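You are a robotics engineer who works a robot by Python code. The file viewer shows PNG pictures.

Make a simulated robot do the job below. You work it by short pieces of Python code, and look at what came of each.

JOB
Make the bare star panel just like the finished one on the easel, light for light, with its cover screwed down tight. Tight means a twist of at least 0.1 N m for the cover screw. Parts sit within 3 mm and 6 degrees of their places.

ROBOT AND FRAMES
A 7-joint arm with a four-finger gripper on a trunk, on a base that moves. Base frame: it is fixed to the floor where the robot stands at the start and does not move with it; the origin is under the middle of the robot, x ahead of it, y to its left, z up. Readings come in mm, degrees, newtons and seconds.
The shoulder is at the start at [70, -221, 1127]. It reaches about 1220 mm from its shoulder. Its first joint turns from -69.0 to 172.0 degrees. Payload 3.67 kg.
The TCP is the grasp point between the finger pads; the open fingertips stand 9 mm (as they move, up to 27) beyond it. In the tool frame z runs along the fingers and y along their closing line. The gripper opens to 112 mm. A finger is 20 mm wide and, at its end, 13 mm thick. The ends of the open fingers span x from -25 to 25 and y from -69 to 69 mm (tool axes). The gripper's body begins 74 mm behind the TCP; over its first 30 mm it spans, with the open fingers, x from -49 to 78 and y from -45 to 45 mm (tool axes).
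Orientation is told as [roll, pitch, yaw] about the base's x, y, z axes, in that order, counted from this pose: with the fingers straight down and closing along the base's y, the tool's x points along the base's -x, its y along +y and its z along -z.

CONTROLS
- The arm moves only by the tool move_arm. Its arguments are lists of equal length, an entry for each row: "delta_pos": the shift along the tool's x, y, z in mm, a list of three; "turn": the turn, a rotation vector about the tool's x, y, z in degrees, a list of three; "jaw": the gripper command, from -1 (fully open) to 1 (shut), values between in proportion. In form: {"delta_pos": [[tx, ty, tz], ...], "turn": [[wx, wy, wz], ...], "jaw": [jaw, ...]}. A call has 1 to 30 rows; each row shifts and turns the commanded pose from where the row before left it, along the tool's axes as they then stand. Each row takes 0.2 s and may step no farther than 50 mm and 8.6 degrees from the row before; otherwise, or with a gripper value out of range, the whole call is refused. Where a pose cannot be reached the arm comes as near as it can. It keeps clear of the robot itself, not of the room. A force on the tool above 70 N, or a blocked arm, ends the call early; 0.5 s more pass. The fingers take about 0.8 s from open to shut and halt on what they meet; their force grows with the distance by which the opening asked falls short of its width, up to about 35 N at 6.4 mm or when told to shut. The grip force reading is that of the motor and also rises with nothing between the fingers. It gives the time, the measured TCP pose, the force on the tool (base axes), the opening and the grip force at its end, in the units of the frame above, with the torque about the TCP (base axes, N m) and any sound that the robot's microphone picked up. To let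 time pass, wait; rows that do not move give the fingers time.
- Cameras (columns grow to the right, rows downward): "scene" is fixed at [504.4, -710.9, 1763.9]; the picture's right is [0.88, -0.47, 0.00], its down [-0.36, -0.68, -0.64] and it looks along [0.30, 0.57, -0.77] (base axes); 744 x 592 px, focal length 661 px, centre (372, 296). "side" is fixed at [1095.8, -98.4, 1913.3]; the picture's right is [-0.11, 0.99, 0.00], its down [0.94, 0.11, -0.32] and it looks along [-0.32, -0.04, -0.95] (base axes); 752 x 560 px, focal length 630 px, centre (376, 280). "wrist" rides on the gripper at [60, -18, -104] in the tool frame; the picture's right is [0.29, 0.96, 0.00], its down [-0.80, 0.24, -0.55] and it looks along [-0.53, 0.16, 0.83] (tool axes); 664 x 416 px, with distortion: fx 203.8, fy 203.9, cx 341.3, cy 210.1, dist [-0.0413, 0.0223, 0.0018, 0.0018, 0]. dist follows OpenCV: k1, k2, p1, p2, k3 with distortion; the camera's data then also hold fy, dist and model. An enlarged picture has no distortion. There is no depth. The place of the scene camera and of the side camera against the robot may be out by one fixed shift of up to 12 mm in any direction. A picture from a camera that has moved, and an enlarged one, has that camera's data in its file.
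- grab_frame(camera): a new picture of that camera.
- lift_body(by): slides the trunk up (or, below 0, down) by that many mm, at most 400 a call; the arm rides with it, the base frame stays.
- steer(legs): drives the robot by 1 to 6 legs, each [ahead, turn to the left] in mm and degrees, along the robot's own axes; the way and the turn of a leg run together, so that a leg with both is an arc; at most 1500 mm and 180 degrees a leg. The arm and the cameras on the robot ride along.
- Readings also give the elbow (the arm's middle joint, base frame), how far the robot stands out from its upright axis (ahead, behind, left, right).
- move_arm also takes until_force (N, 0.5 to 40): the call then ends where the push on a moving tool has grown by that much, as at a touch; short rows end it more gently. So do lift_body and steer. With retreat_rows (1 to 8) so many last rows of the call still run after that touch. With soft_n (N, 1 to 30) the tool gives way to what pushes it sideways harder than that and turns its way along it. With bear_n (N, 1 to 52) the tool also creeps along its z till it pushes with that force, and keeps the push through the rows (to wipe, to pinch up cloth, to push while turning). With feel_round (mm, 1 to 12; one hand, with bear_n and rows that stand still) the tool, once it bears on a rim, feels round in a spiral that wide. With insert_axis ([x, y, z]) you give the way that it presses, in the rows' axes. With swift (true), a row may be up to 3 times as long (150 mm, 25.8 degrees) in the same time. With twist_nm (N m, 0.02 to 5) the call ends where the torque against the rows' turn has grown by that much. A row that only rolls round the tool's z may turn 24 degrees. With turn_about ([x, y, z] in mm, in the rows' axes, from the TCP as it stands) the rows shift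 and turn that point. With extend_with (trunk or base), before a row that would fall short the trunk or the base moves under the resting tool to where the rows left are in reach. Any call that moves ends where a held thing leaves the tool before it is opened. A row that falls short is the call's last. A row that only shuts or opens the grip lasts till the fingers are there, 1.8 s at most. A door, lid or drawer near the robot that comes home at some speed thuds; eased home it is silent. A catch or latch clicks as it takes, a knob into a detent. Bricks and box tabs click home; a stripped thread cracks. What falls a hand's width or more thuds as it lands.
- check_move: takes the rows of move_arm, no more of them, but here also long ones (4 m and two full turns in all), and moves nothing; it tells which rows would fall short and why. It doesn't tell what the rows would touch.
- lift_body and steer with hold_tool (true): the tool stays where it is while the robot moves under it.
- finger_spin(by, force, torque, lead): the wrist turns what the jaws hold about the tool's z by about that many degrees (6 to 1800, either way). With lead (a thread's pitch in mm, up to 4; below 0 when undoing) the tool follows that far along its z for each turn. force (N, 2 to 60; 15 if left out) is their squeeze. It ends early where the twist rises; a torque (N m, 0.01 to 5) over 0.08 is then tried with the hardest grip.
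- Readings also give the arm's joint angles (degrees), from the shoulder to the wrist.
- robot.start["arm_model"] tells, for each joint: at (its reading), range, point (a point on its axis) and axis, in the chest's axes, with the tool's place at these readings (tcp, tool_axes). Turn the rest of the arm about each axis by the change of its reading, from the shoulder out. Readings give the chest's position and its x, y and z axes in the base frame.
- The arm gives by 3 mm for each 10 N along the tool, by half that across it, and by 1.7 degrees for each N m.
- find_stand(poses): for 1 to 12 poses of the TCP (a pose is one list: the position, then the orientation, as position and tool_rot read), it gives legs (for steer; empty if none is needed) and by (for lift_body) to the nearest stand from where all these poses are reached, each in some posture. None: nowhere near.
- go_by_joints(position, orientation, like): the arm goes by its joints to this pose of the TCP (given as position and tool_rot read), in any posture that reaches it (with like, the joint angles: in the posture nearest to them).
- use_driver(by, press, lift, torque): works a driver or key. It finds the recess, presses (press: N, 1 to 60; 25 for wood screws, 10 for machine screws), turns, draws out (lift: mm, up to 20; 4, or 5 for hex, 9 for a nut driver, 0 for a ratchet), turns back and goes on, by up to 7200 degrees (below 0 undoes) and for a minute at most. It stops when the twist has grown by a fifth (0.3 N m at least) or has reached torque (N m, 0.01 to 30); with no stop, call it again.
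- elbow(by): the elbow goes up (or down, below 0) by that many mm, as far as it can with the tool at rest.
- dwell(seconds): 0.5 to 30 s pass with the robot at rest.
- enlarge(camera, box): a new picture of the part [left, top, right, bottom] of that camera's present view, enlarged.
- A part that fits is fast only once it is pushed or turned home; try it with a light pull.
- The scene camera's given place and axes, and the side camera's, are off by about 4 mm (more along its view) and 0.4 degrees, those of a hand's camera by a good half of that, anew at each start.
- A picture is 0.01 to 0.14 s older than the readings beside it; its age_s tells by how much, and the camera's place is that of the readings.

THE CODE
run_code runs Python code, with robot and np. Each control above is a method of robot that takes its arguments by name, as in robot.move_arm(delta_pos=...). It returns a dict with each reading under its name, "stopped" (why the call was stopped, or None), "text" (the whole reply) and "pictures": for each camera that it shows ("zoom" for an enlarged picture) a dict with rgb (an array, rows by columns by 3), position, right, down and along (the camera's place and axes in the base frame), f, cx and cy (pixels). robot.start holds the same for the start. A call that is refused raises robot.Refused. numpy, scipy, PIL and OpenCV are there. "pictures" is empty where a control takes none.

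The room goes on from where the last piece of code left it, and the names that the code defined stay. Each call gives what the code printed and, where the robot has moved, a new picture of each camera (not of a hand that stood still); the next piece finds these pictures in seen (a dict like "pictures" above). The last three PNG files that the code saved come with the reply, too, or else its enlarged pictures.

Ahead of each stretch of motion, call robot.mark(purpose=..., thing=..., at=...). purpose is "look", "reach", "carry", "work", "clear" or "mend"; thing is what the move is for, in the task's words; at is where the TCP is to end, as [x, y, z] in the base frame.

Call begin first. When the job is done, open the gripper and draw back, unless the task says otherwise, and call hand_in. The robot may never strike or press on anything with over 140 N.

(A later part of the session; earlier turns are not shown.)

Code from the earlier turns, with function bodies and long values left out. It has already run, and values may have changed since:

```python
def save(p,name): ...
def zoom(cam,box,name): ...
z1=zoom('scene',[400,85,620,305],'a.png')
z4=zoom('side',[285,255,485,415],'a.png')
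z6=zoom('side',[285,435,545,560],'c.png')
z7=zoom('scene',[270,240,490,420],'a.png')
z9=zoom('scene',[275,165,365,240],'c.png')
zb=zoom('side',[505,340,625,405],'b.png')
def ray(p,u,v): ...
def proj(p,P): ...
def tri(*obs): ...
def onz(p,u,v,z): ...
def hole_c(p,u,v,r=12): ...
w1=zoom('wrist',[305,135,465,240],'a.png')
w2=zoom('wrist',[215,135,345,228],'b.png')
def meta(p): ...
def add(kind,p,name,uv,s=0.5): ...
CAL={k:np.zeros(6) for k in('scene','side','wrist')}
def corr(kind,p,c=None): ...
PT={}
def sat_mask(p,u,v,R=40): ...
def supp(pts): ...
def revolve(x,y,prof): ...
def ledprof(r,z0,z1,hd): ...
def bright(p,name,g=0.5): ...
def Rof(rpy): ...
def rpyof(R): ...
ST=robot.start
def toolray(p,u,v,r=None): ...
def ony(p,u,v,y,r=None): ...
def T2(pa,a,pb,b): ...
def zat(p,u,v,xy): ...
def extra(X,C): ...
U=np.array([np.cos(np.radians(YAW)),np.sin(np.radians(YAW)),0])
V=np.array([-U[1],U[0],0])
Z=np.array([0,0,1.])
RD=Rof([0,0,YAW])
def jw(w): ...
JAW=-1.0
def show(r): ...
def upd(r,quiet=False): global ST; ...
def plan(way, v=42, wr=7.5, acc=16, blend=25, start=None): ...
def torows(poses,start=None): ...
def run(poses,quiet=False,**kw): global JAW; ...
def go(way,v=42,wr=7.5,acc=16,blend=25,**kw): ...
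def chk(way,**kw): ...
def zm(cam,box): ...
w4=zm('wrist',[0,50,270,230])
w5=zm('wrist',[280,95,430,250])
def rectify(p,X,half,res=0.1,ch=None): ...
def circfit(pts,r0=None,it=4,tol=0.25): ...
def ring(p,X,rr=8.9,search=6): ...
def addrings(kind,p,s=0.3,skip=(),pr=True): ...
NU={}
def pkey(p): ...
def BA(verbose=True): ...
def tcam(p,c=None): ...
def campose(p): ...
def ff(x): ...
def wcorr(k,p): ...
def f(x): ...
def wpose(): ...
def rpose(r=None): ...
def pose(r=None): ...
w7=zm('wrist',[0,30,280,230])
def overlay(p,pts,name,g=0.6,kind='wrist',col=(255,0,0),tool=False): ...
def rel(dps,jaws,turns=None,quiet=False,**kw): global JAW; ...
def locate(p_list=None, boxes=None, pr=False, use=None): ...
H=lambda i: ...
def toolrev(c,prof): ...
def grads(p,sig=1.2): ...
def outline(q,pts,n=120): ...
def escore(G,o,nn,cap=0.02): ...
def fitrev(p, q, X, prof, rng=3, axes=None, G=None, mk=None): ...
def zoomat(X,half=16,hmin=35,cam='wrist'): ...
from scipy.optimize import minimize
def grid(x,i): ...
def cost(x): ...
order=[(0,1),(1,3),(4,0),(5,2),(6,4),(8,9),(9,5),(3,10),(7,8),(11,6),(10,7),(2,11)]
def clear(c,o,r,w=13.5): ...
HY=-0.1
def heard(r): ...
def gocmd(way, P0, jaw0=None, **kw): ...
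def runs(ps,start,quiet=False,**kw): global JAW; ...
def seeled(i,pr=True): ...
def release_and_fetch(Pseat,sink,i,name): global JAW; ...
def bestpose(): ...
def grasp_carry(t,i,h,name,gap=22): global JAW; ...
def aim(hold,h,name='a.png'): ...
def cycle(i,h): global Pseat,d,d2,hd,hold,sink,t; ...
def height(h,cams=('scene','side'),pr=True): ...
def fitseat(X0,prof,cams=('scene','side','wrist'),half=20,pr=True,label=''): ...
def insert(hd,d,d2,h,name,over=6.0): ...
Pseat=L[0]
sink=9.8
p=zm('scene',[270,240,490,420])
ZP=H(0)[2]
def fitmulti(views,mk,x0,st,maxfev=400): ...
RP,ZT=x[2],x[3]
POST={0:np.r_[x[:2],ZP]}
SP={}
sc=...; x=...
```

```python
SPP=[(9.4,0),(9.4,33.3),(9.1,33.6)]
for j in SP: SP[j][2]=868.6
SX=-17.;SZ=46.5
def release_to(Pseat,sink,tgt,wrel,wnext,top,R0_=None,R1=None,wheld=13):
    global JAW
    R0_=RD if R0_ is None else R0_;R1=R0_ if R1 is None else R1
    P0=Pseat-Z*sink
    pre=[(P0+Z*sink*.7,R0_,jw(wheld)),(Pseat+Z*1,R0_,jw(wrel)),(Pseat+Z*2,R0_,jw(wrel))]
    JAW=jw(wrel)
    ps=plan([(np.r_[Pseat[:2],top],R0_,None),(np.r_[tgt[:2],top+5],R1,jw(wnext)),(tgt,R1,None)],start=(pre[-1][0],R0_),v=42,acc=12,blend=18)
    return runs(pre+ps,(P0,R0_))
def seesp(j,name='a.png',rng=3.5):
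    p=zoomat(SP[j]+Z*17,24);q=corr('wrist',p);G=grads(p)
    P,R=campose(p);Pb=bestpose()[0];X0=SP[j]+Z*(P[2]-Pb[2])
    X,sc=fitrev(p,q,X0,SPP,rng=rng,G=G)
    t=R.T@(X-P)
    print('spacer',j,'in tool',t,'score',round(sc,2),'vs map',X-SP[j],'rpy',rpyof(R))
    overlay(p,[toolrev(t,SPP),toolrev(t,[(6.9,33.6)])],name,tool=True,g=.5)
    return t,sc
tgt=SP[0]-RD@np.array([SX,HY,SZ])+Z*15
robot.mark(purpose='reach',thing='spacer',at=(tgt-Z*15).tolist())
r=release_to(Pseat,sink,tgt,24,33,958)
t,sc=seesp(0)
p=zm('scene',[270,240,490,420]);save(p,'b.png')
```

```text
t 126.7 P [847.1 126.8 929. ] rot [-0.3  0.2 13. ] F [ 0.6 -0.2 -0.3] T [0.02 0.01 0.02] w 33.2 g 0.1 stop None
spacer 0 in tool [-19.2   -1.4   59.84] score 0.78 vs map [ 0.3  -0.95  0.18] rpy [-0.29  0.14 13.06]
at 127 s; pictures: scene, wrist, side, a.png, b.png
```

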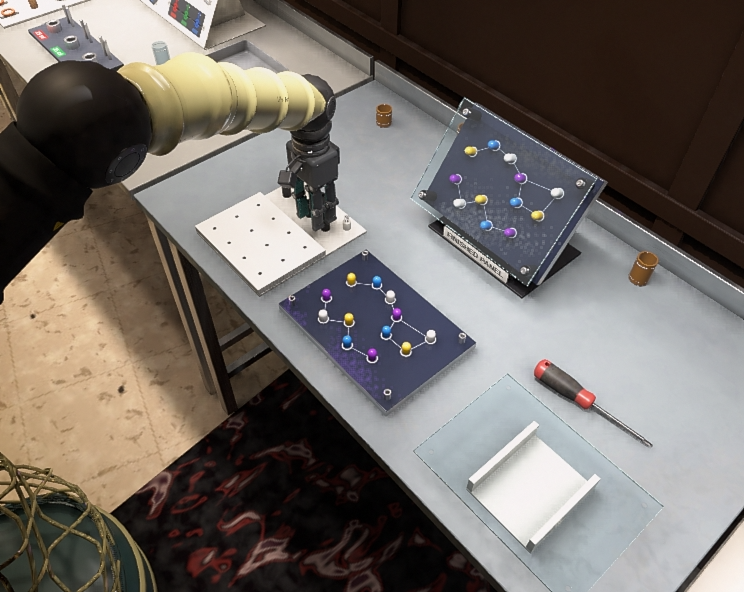

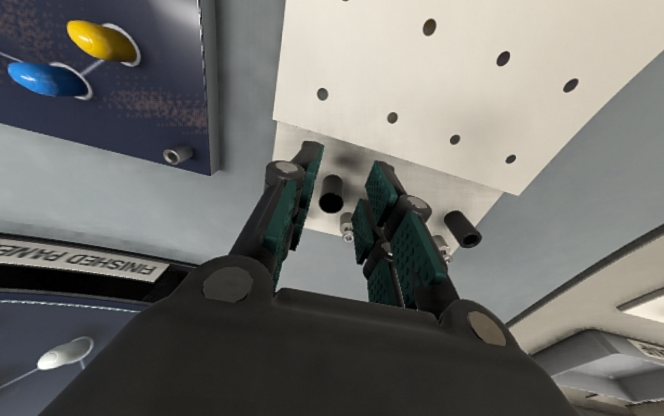

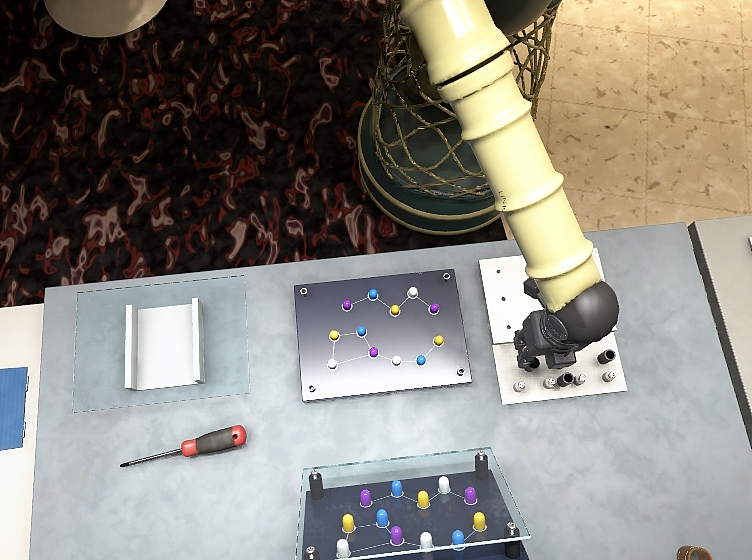

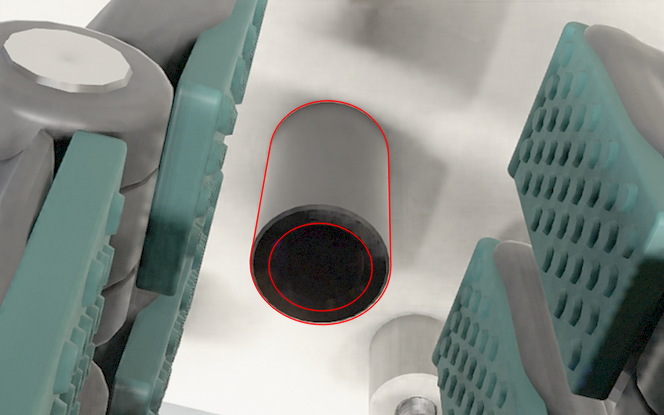

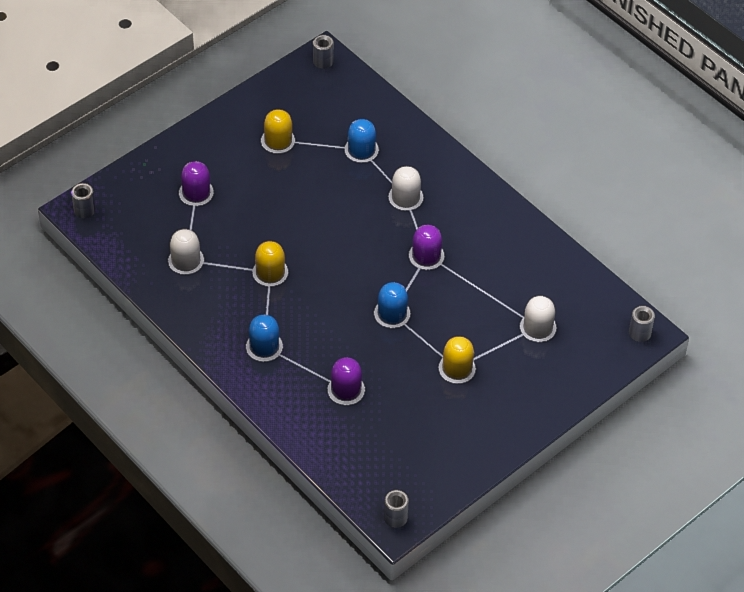

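```python
SPP=[(9.25,0),(9.25,33.3),(8.95,33.6)]
def grip_sp(t,j,sx=SX,Rc=None):
    Rc=RD if Rc is None else Rc
    P,R=bestpose();d=Rc@(t-[sx,HY,SZ]);Pg=P+d
    robot.mark(purpose='reach',thing='spacer',at=Pg.tolist())
    runs([(P+d*[.8,.8,.45],Rc,jw(30)),(P+d*[1,1,.85],Rc,jw(27)),(Pg,Rc,jw(24)),(Pg,Rc,jw(11))],(P,Rc))
    P,R=bestpose();hz=(P[2]-SP[j][2]+SZ)/2
    p=zoomat(SP[j]+Z*17,24)
    hd,sc=fitrev(p,tcam(p),[sx,HY,hz],None,rng=2.5,axes=[[1,0,0],[0,.3,0]],mk=lambda X:toolrev(X,SPP))
    print('hold',hd,sc)
    overlay(p,[toolrev(hd,SPP),toolrev(hd,[(6.9,33.6)])],'a.png',tool=True,g=.5)
    return hd,Pg
hd,Pg=grip_sp(t,0)
```

```text
t 128.2 P [850.8 124.1 916.5] rot [-0.1  0.1 13.1] F [ 0.4 -1.2  1.2] T [ 0.01 -0.02 -0.01] w 19.1 g 34.3 stop None
hold [-16.15   0.03  46.65] 0.6385556868212107
at 128 s; pictures: scene, wrist, side, a.png
```

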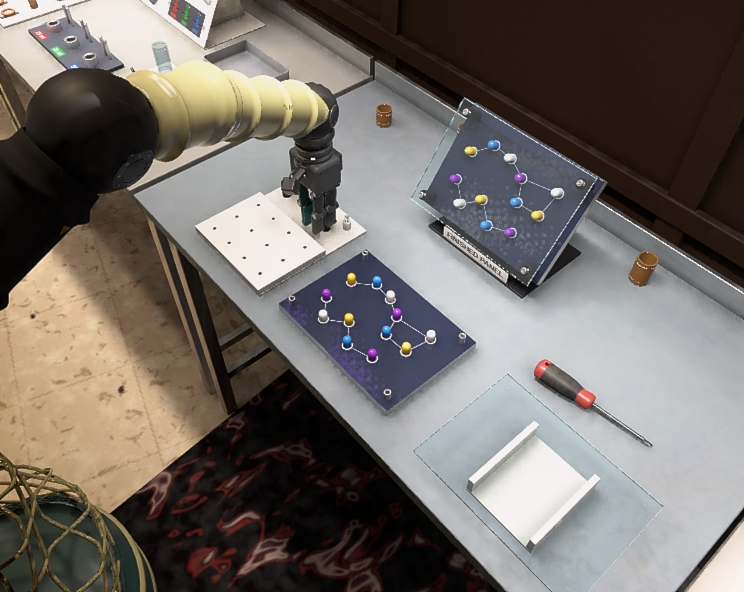

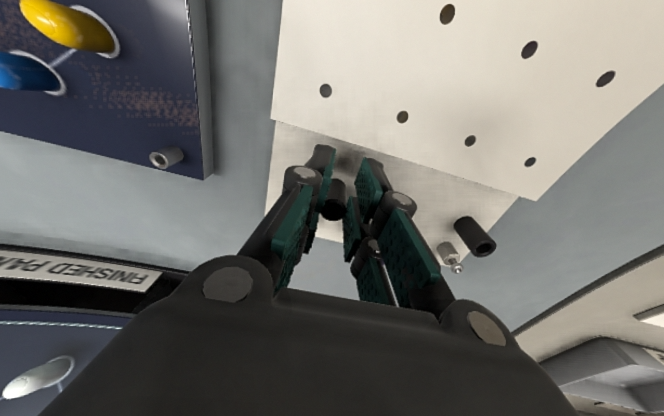

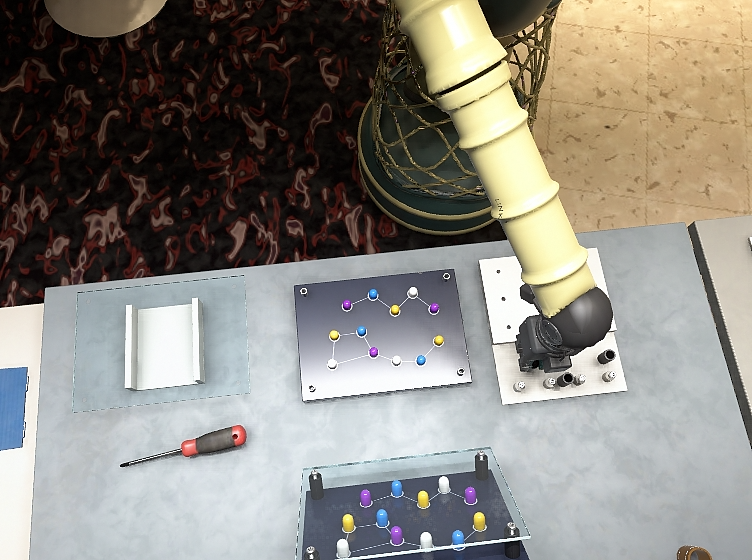

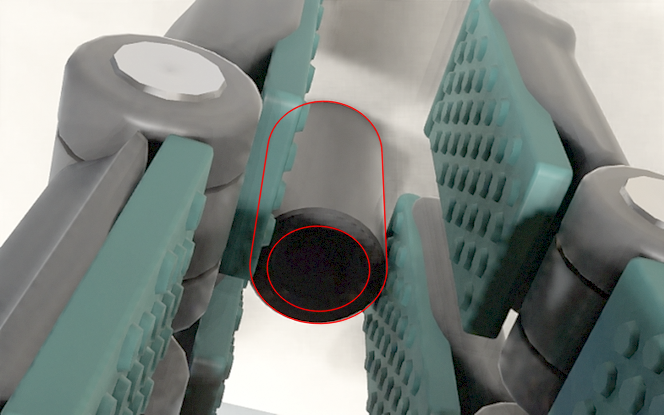

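```python
def locate2(feats,pr=True,nmax=7):
    # camera shift from the outlines of known features (list of point sets), by edge strength
    p0=robot.grab_frame(camera='wrist')['pictures']['wrist'];q0=corr('wrist',p0)
    items=[]
    for pts in feats:
        c=pts.mean(0);dv=c-q0['position']
        if dv@q0['along']<30: continue
        u,v=proj(q0,c)
        if not(40<u<624 and 25<v<265): continue
        if 275<u<450 and 140+max(0,(u-360)*.9)<v: continue   # behind the fingers
        items.append((np.linalg.norm(dv),pts))
    items=sorted(items,key=lambda a:a[0])[:nmax]
    VG=[]
    for _,pts in items:
        p=zoomat(pts.mean(0),16);VG.append((grads(p),meta(p),pts))
    def cost(c,ret=False):
        sc=[escore(G,*outline(corr('wrist',p,CAL['wrist']+np.r_[c,0,0,0]),pts,60)) for G,p,pts in VG]
        return sc if ret else -np.mean(sc)+.004*(c**2).sum()
    # coarse start by a grid
    g=np.arange(-2.4,2.41,.3);D=np.stack(np.meshgrid(g,g,g),-1).reshape(-1,3);tot=np.zeros(len(D))
    for G,p,pts in VG:
        q=corr('wrist',p);o,nn=outline(q,pts,36);c0=pts.mean(0)
        J=np.array([proj(corr('wrist',p,CAL['wrist']+np.r_[a,0,0,0]),c0)-proj(q,c0) for a in np.eye(3)])
        tot+=escore(G,o[None]+(D@J)[:,None],nn[None])/len(VG)
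    x0=D[(tot-.004*(D**2).sum(1)).argmax()]
    s=minimize(cost,x0,method='Nelder-Mead',options=dict(initial_simplex=np.vstack([x0,x0+.2*np.eye(3)]),xatol=.02,fatol=1e-4))
    c=np.r_[s.x,0,0,0];NU[pkey(p0)]=c
    P,R=campose(corr('wrist',p0,c))
    if pr: print('located: nu',s.x,'scores',np.round(cost(s.x,True),2),'P',P,'rpy',rpyof(R))
    return P,R
RINGS=[revolve(*H(i)[:2],[(9.18,ZP)]) for i in range(12)]
def carry_sp(hd,Pg,j,Rc=None,R1=None):
    Rc=RD if Rc is None else Rc;R1=Rc if R1 is None else R1
    tgt=POST[j]-R1@hd+Z*22
    robot.mark(purpose='carry',thing='spacer',at=(tgt-Z*22).tolist())
    ps=[(Pg+Z*4,Rc,JAW)]+plan([(np.r_[Pg[:2],972],Rc,None),(np.r_[tgt[:2],972],R1,None),(tgt,R1,None)],start=(Pg+Z*4,Rc),v=42,acc=13,blend=16)
    return runs(ps,(Pg,Rc))
def aim_sp(hd,j):
    P,R=locate2(RINGS)
    p=zoomat(POST[j]+Z*28,28);G=grads(p);q=wcorr('wrist',p)
    X,sc=fitrev(p,q,POST[j],[(RP,0),(RP,6)],rng=1.5,G=G)
    h2,s2=fitrev(p,tcam(p),hd,None,rng=1.5,axes=[[1,0,0]],G=G,mk=lambda X:toolrev(X,SPP))
    d=POST[j]-(P+R@hd)
    print('d',d,'post seen off by',X-POST[j],round(sc,2),'hold now',h2,round(s2,2))
    overlay(p,[P+toolrev(hd,SPP)@R.T,revolve(*POST[j][:2],[(RP,ZP),(RP,ZT)])],'a.png',g=.5)
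    return d
carry_sp(hd,Pg,3);d=aim_sp(hd,3)
P,R=campose(wcorr('wrist',ST['pictures']['wrist']) )
p=zoomat(POST[3]+Z*25,28,cam='scene');bright(p,'b.png',.6)
```

```text
t 131.8 P [ 931.5 -228.5  950.6] rot [-0.1  0.1 13.1] F [-0.8 -0.5  0. ] T [0.01 0.   0.  ] w 19.1 g 34.4 stop None
located: nu [ 0.86  0.34 -0.57] scores [0.55 0.63 0.61 0.66 0.7  0.69 0.68] P [ 931.12 -228.7   950.07] rpy [-0.07  0.17 13.13]
d [ -1.16   1.44 -22.96] post seen off by [-0.05 -0.1   0.  ] 0.56 hold now [-16.2    0.03  46.65] 0.61
Traceback (most recent call last):
  File "code39", line 49, in <module>
    P,R=campose(wcorr('wrist',ST['pictures']['wrist']) )
                              ~~~~~~~~~~~~~~^^^^^^^^^
KeyError: 'wrist'
at 132 s; pictures: scene, wrist, side, a.png
```

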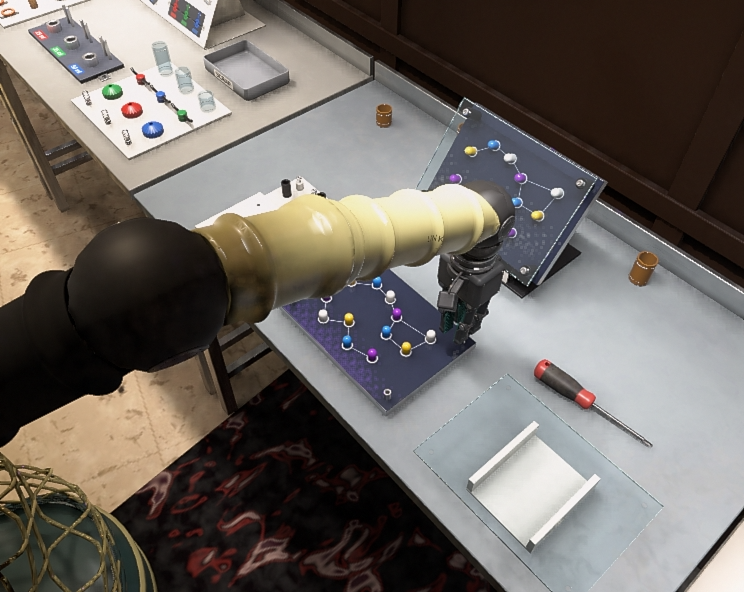

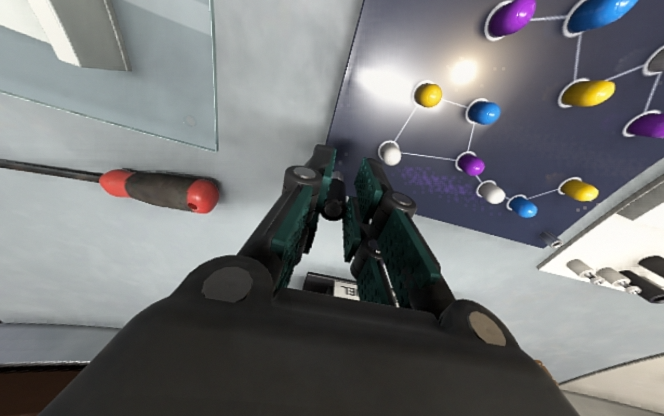

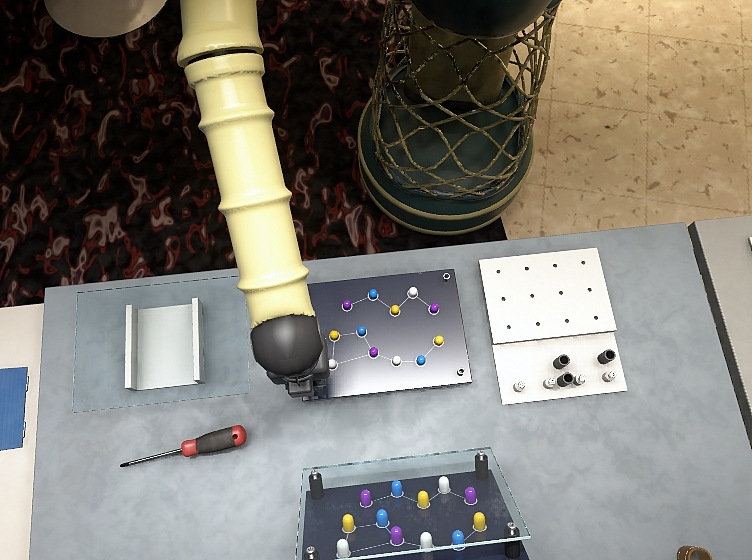

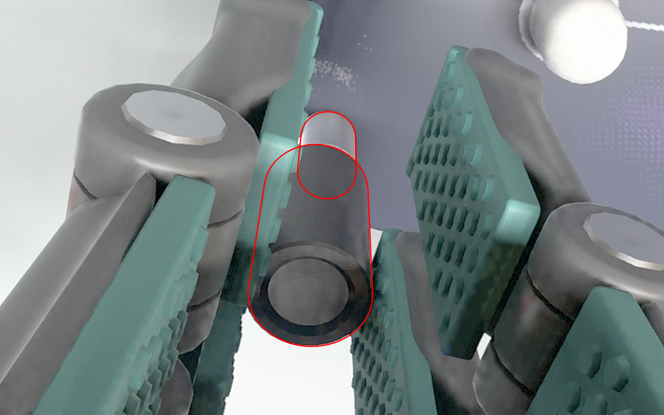

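```python
dv1=zm('wrist',[0,120,230,240]);dv2=zm('wrist',[0,0,240,165]);save(dv1,'b.png');save(dv2,'c.png')
def set_sp(hd,d,j,Rc=None):
    Rc=RD if Rc is None else Rc
    tot=-d[2]+2.5;st=np.array([2.5,3,3,4,4,4,3,2]);st=st/st.sum()*tot
    dl=Rc.T@np.r_[d[:2],0]
    dps=[np.array([0,0,s])+(dl*[.8,.2][i] if i<2 else 0) for i,s in enumerate(st)]
    robot.mark(purpose='carry',thing='spacer',at=(POST[j]-Rc@hd).tolist())
    r=rel(dps,JAW,until_force=8);print(heard(r))
    P,R=locate2(RINGS);e=P+R@hd-POST[j];print('base-post',e)
    return e[2]<1.0,P,float(np.clip(r['wrist_force'][2]*.44,0,10))
ok,Pseat,sink=set_sp(hd,d,3);print(ok)
p=zoomat(POST[3]+Z*25,28,cam='scene');bright(p,'a.png',.6)
```

```text
t 133.6 P [ 932.2 -227.   928.7] rot [-0.2  0.  13.1] F [-1.6 -2.4  4.7] T [-0.07  0.03 -0.02] w 19.1 g 34.6 stop None
[]
located: nu [ 1.59 -0.37 -0.8 ] scores [0.57 0.53 0.6  0.67 0.68 0.66 0.65] P [ 930.19 -227.15  927.75] rpy [-0.23  0.13 13.08]
base-post [ 0.3  -0.03  0.65]
True
at 134 s; pictures: scene, wrist, side, b.png, c.png, a.png
```

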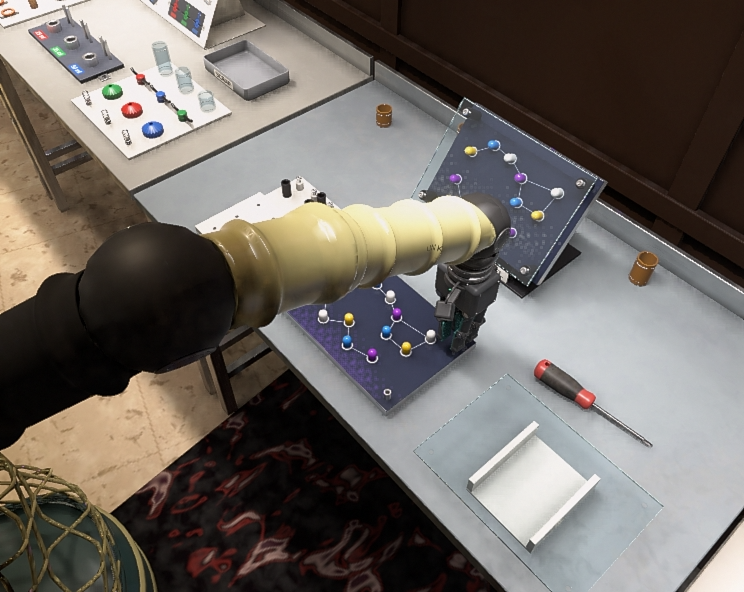

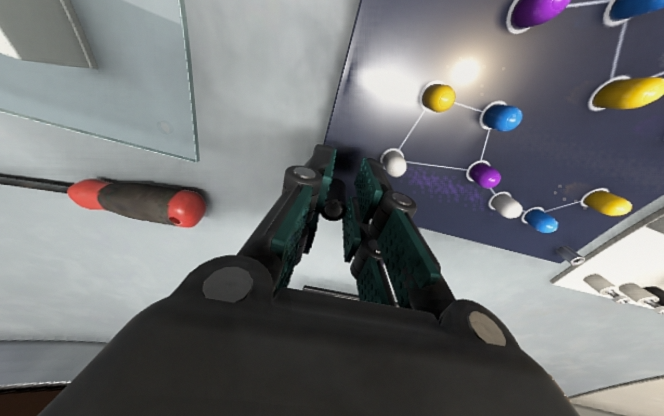

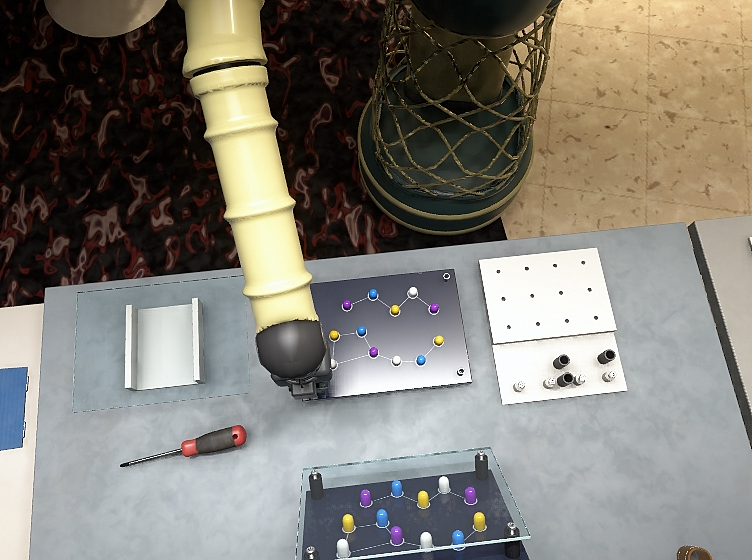

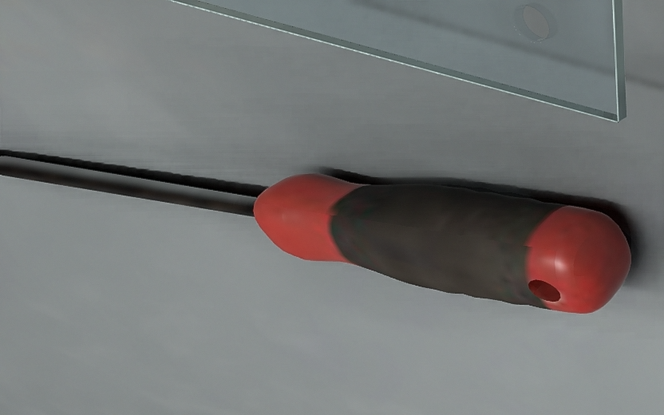

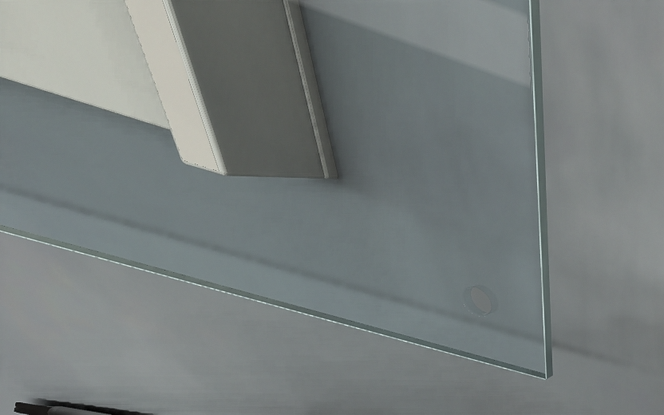

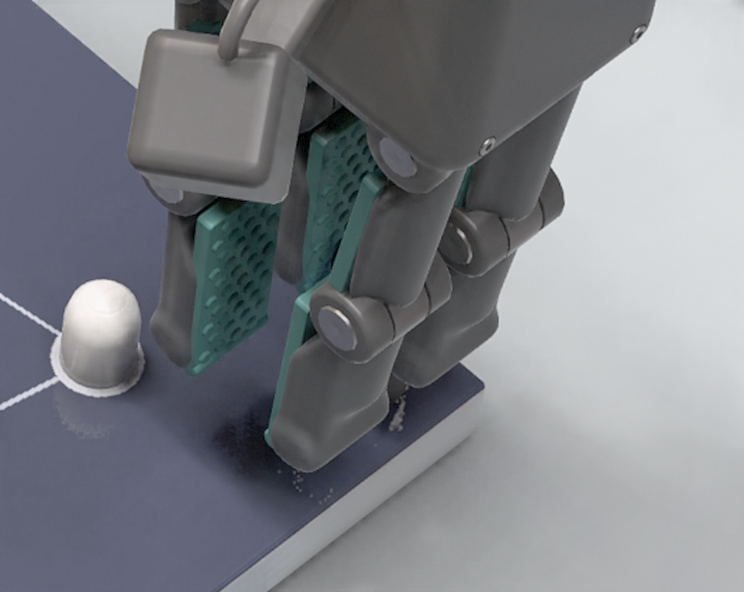

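```python
dv3=zm('wrist',[0,140,220,245]);dv4=zm('wrist',[90,60,230,175])
def sp_fetch(js,jp):
    global hd,Pg,d,t
    tgt=SP[js]-RD@np.array([SX,HY,SZ])+Z*15
    robot.mark(purpose='reach',thing='spacer',at=(tgt-Z*15).tolist())
    r=release_to(Pseat,sink,tgt,29,33,965,wheld=18)
    assert r['stopped'] is None
    t,sc=seesp(js,'c.png');assert sc>.6
    hd,Pg=grip_sp(t,js);assert 17.5<ST['gripper_width']<20.5 and abs(hd[0]-SX)<2
    carry_sp(hd,Pg,jp);d=aim_sp(hd,jp)
sp_fetch(1,2)
fitseat(POST[3],SPP,cams=('scene','side'),half=26,label='spacer on p3')
p=zoomat(POST[3]+Z*17,26,cam='scene');overlay(p,[revolve(*POST[3][:2],[(a,ZP+b) for a,b in SPP])],'b.png',kind='scene')
```

```text
t 137.8 P [838.5 175.4 929.9] rot [ 0.   0.  13.1] F [-0.4  0.4 -0.2] T [-0.03  0.   -0.01] w 32.2 g 0.0 stop None
spacer 1 in tool [-18.5   -1.69  60.27] score 0.75 vs map [ 1.3  -0.9  -0.33] rpy [ 0.07 -0.02 13.08]
t 139.4 P [841.5 173.6 914.5] rot [-0.1  0.  13.1] F [-0.5  0.4  0.4] T [-0.03 -0.01 -0.01] w 18.1 g 34.9 stop None
hold [-15.9    0.    46.03] 0.5942864151803936
t 141.9 P [875.3   9.5 950.1] rot [-0.1  0.  13.1] F [ 0.8 -0.4 -0.5] T [ 0.01 -0.03  0.01] w 18.1 g 34.6 stop None
located: nu [ 1.43 -0.08 -0.58] scores [0.73 0.63 0.62 0.63 0.65] P [874.8    9.39 949.69] rpy [-0.2  -0.02 12.94]
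d [  0.74   1.07 -23.25] post seen off by [-0.15  0.    0.  ] 0.49 hold now [-15.95   0.    46.03] 0.63
spacer on p3 dx dy dz tiltx tilty [ 0.67  0.22 -0.65 -0.18  0.38] 0.74
at 142 s; pictures: scene, wrist, side, c.png, a.png, b.png
```

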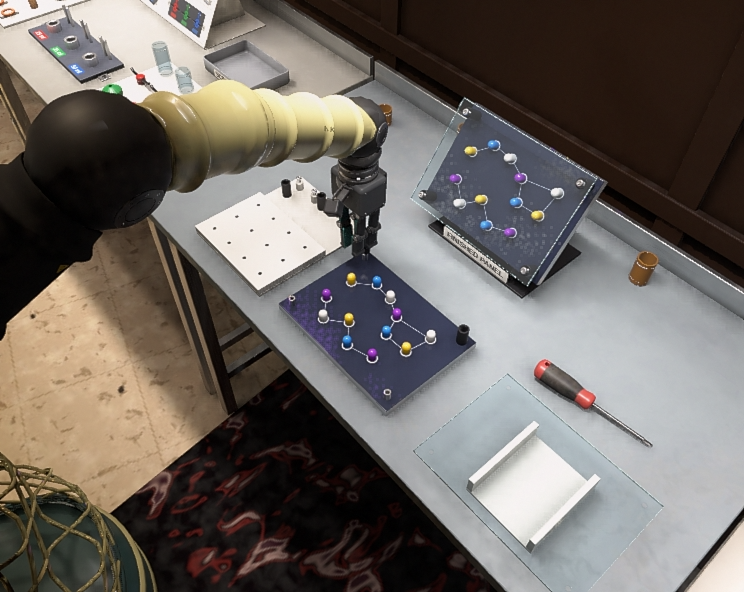

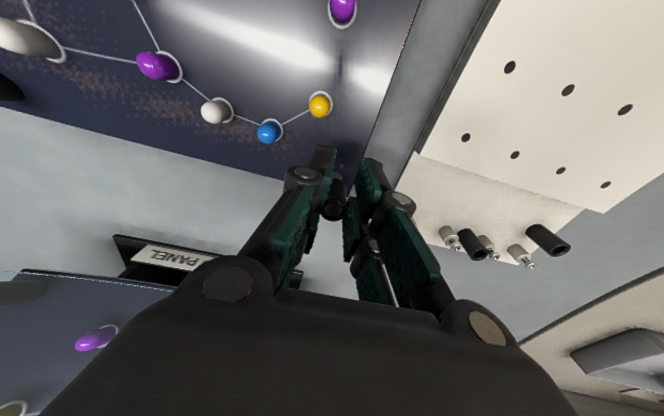

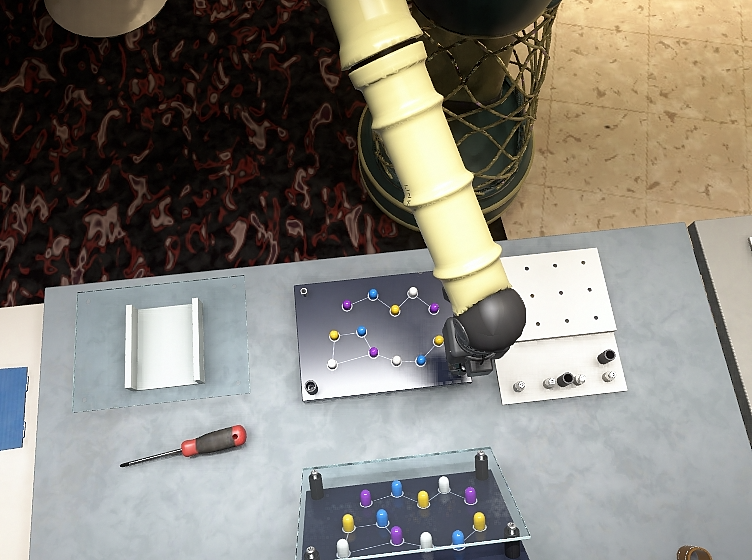

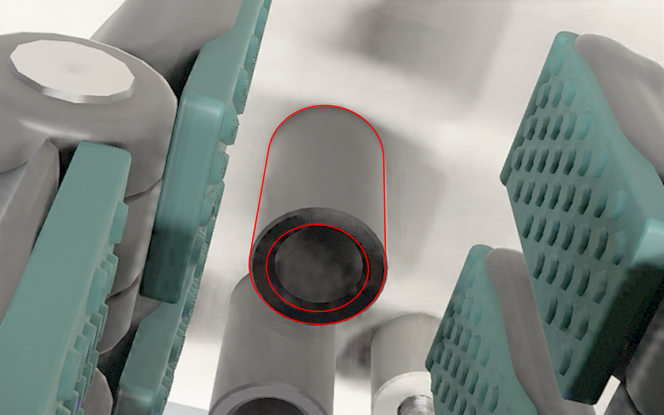

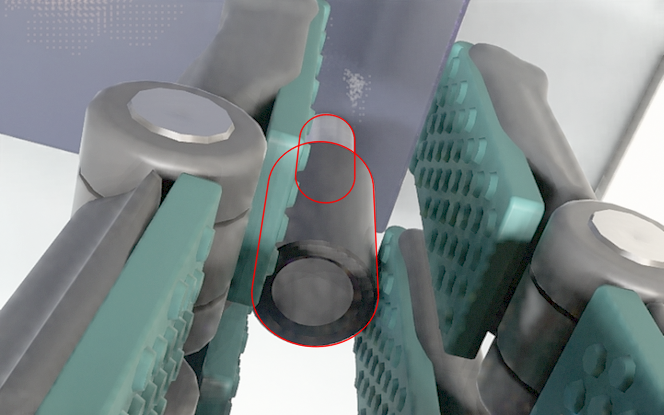

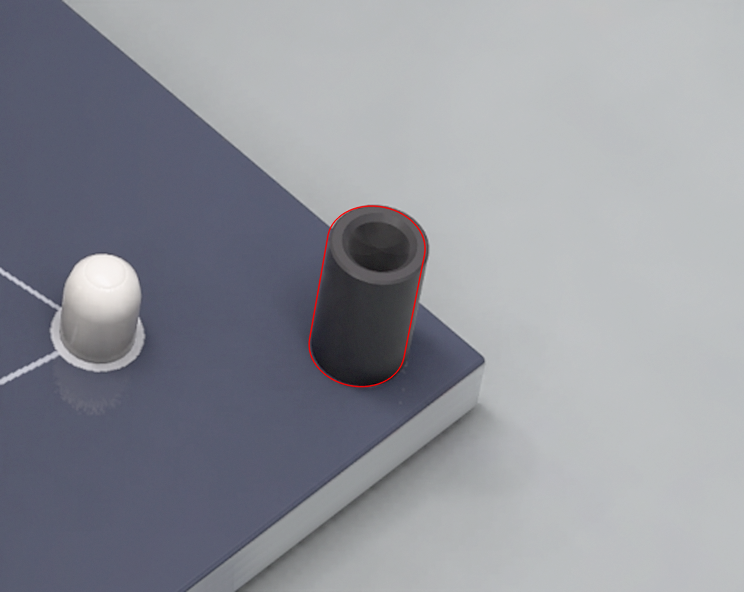

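```python
ok,Pseat,sink=set_sp(hd,d,2);assert ok
sp_fetch(3,0)
```

```text
t 144.2 P [877.6  11.2 929.8] rot [-0.1  0.2 13. ] F [-3.  -3.5 -1.2] T [-0.1   0.11 -0.02] w 18.1 g 34.6 stop stopped in row 8: the force on the tool changed by as much as was asked; the commanded pose now lies on the row's line, as far along as the tool got
[]
located: nu [ 1.11 -0.84 -1.32] scores [0.68 0.62 0.61 0.65] P [875.95  10.25 928.45] rpy [-0.14  0.24 13.01]
base-post [ 0.19 -0.18  1.93]
Traceback (most recent call last):
  File "code42", line 2, in <module>
    ok,Pseat,sink=set_sp(hd,d,2);assert ok
                                        ^^
AssertionError
at 144 s; pictures: scene, wrist, side, 518_zoom.png, 520_zoom.png, 522_zoom.png
```

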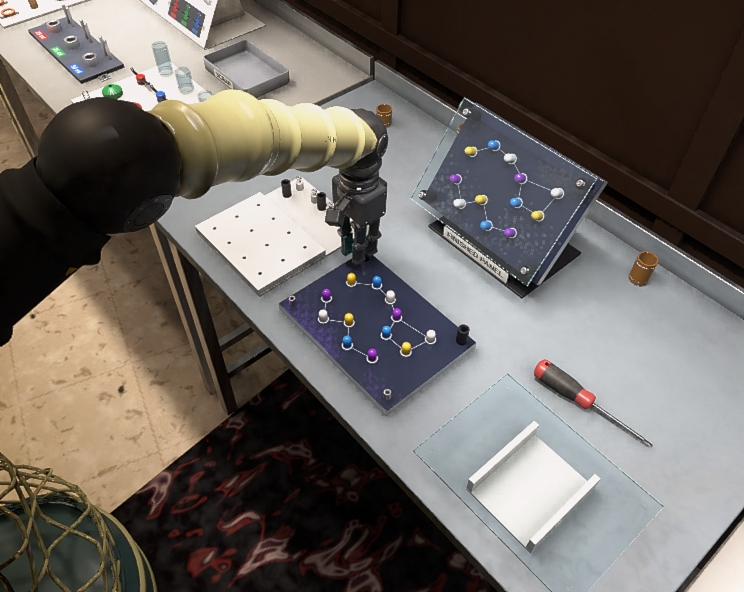

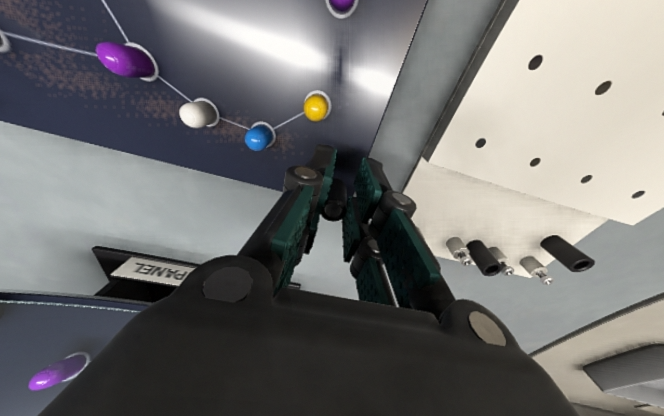

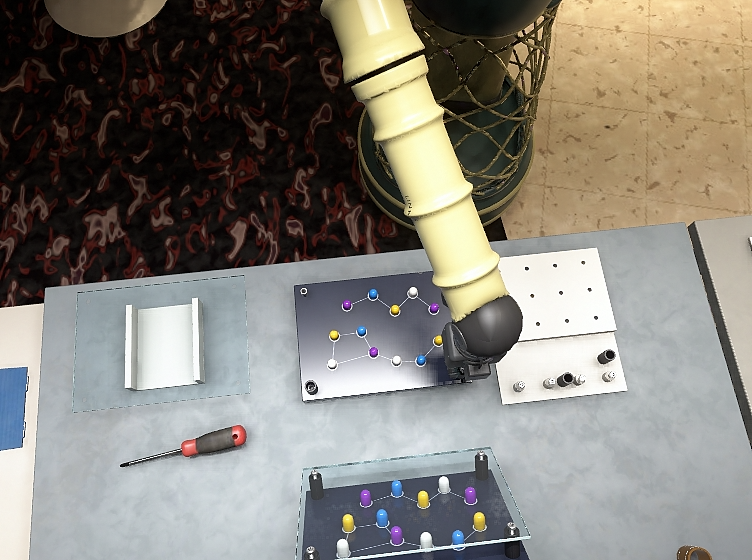

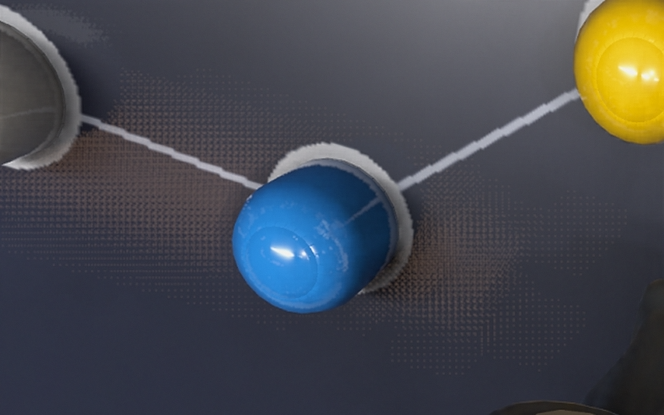

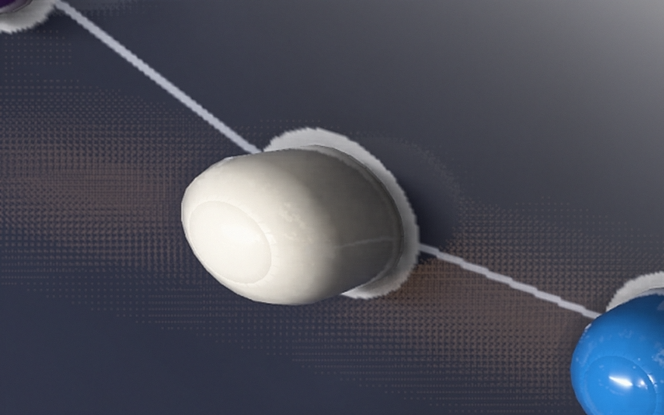

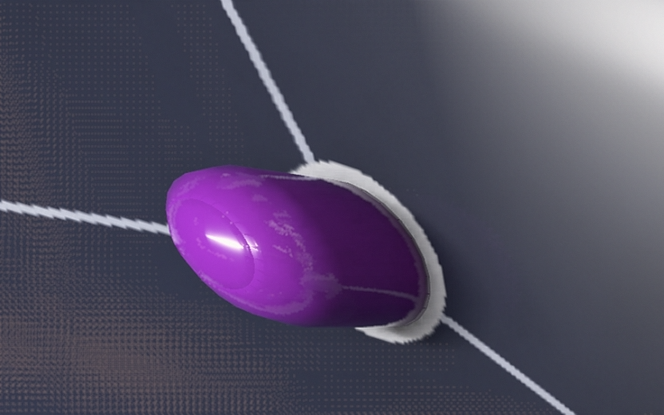

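```python
dl=RD.T@np.array([-.5,-.6,0])
r=rel([dl+[0,0,1.7],[0,0,1.6]],JAW,until_force=12)
P,R=locate2(RINGS);e=P+R@hd-POST[2];print('base-post',e)
assert e[2]<1.5
Pseat=P;sink=float(np.clip(r['wrist_force'][2]*.44,0,10))
sp_fetch(3,0)
fitseat(POST[2],SPP,cams=('scene','side'),half=26,label='spacer on p2')
p=zoomat(POST[2]+Z*17,26,cam='side');overlay(p,[revolve(*POST[2][:2],[(a,ZP+b) for a,b in SPP])],'b.png',kind='side')
```

```text
t 144.9 P [876.4  10.8 928.9] rot [-0.2  0.1 13. ] F [-1.6 -3.2  1.5] T [-0.06  0.08  0.  ] w 18.1 g 34.9 stop None
located: nu [ 1.1   0.76 -0.93] scores [0.7  0.63 0.62 0.66] P [875.67  10.42 927.41] rpy [-0.23  0.11 13.02]
base-post [ 0.02 -0.06  0.93]
t 148.2 P [824.  249.3 928.9] rot [-0.2  0.  13. ] F [-0.1  0.4  0.8] T [-0.01  0.01  0.01] w 32.8 g 0.0 stop None
spacer 3 in tool [-15.71  -0.23  59.43] score 0.75 vs map [ 0.05 -0.85 -0.16] rpy [-0.21  0.05 12.94]
t 149.9 P [820.  247.4 916.4] rot [-0.1  0.2 13. ] F [-0.1  0.5  1.1] T [ 0.01 -0.01 -0.02] w 18.8 g 34.5 stop None
hold [-17.4   -0.43  46.91] 0.5908401169383148
t 153.0 P [714.8 -26.2 952.3] rot [-0.1  0.2 13. ] F [ 0.2 -0.1  0.3] T [-0.01 -0.01  0.  ] w 18.8 g 34.6 stop None
located: nu [ 0.22  0.24 -0.77] scores [0.62 0.71 0.75 0.68 0.69 0.18 0.54] P [712.87 -27.01 951.8 ] rpy [-0.07  0.34 12.93]
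d [  1.81   0.57 -24.37] post seen off by [0.  0.3 0. ] 0.39 hold now [-17.4   -0.43  46.91] 0.6
spacer on p2 dx dy dz tiltx tilty [ 0.66  0.03 -0.35 -0.62  0.11] 0.77
at 153 s; pictures: scene, wrist, side, c.png, a.png, b.png
```

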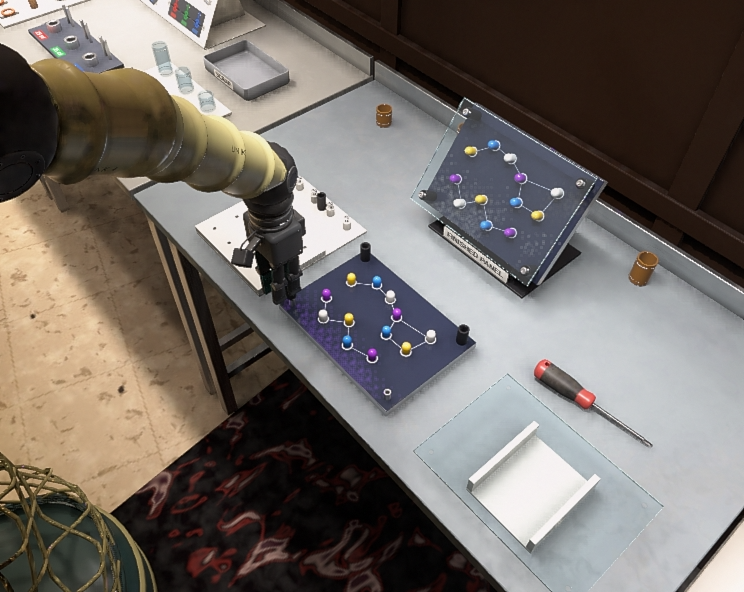

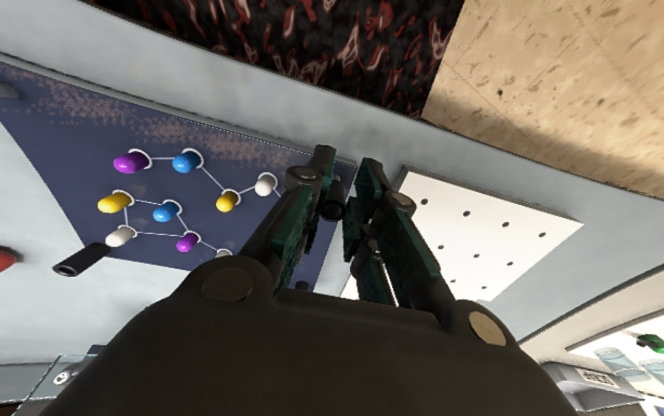

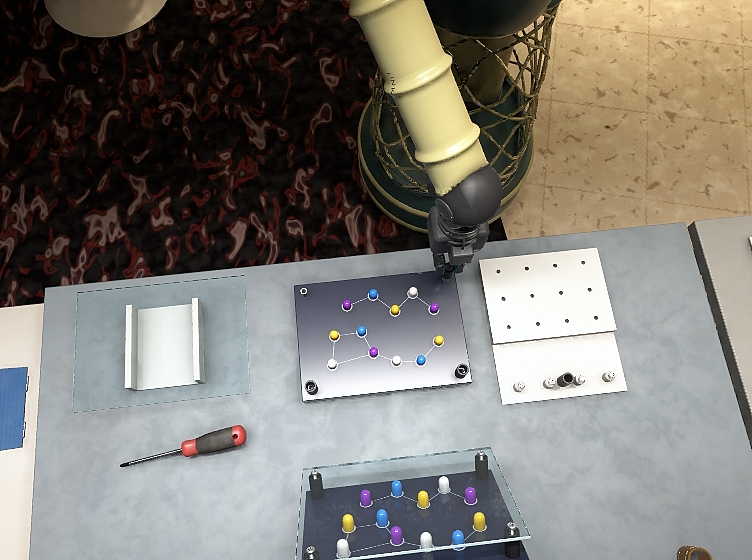

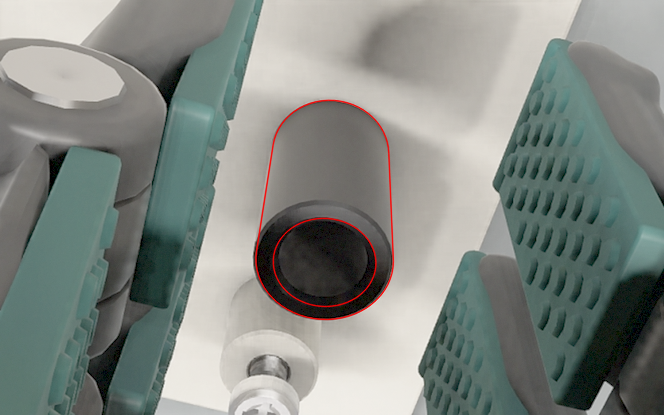

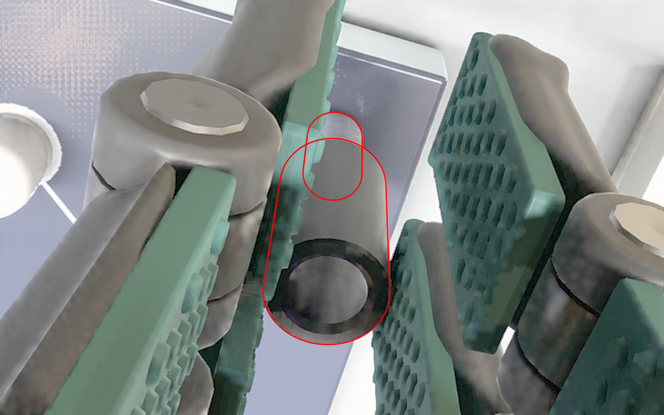

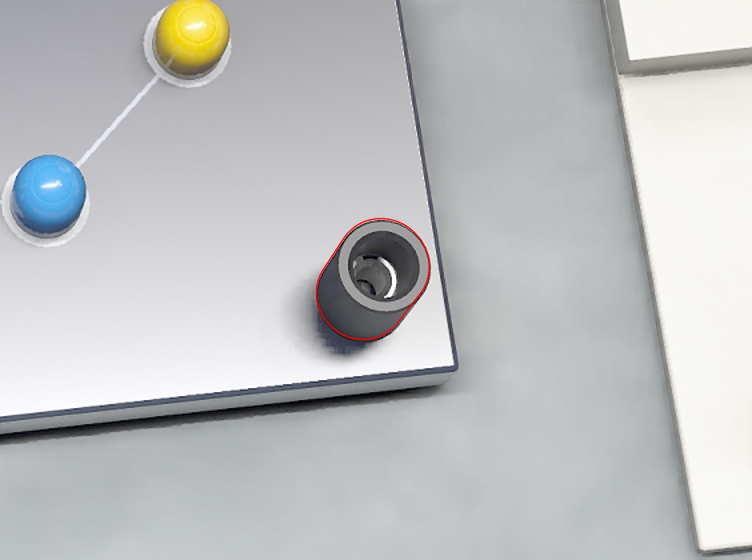

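```python
def set_sp(hd,d,j,Rc=None):
    Rc=RD if Rc is None else Rc
    tot=-d[2]+1.5;st=np.array([2.5,3,3,4,4,4,3,2]);st=st/st.sum()*tot
    dl=Rc.T@np.r_[d[:2],0]
    dps=[np.array([0,0,s])+(dl*[.8,.2][i] if i<2 else 0) for i,s in enumerate(st)]
    robot.mark(purpose='carry',thing='spacer',at=(POST[j]-Rc@hd).tolist())
    r=rel(dps,JAW,until_force=12);print(heard(r))
    P,R=locate2(RINGS);e=P+R@hd-POST[j];print('base-post',e)
    return e[2]<1.6,P,float(np.clip(r['wrist_force'][2]*.44,0,10))
ok,Pseat,sink=set_sp(hd,d-[.2,.3,0],0);assert ok
R103=Rof([0,0,103])
tgt=SP[2]-R103@np.array([13,HY,SZ])+Z*18
chk([(np.r_[Pseat[:2],965],RD,None),(np.r_[tgt[:2],970],R103,None),(tgt,R103,None),(POST[1]+Z*80,R103,None)])
```

```text
t 154.9 P [715.8 -26.5 929.6] rot [-0.1 -0.2 12.8] F [-0.6  0.   8.8] T [ 0.01 -0.2   0.  ] w 18.5 g 34.7 stop None
[]
located: nu [-0.5  -0.29 -0.15] scores [0.66 0.7  0.72 0.63 0.64 0.65 0.65] P [713.96 -26.45 928.91] rpy [-0.11 -0.17 12.93]
base-post [-0.29  0.05  1.64]
Traceback (most recent call last):
  File "code44", line 11, in <module>
    ok,Pseat,sink=set_sp(hd,d-[.2,.3,0],0);assert ok
                                                  ^^
AssertionError
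at 155 s; pictures: scene, wrist, side, 578_zoom.png, 580_zoom.png, 582_zoom.png
```

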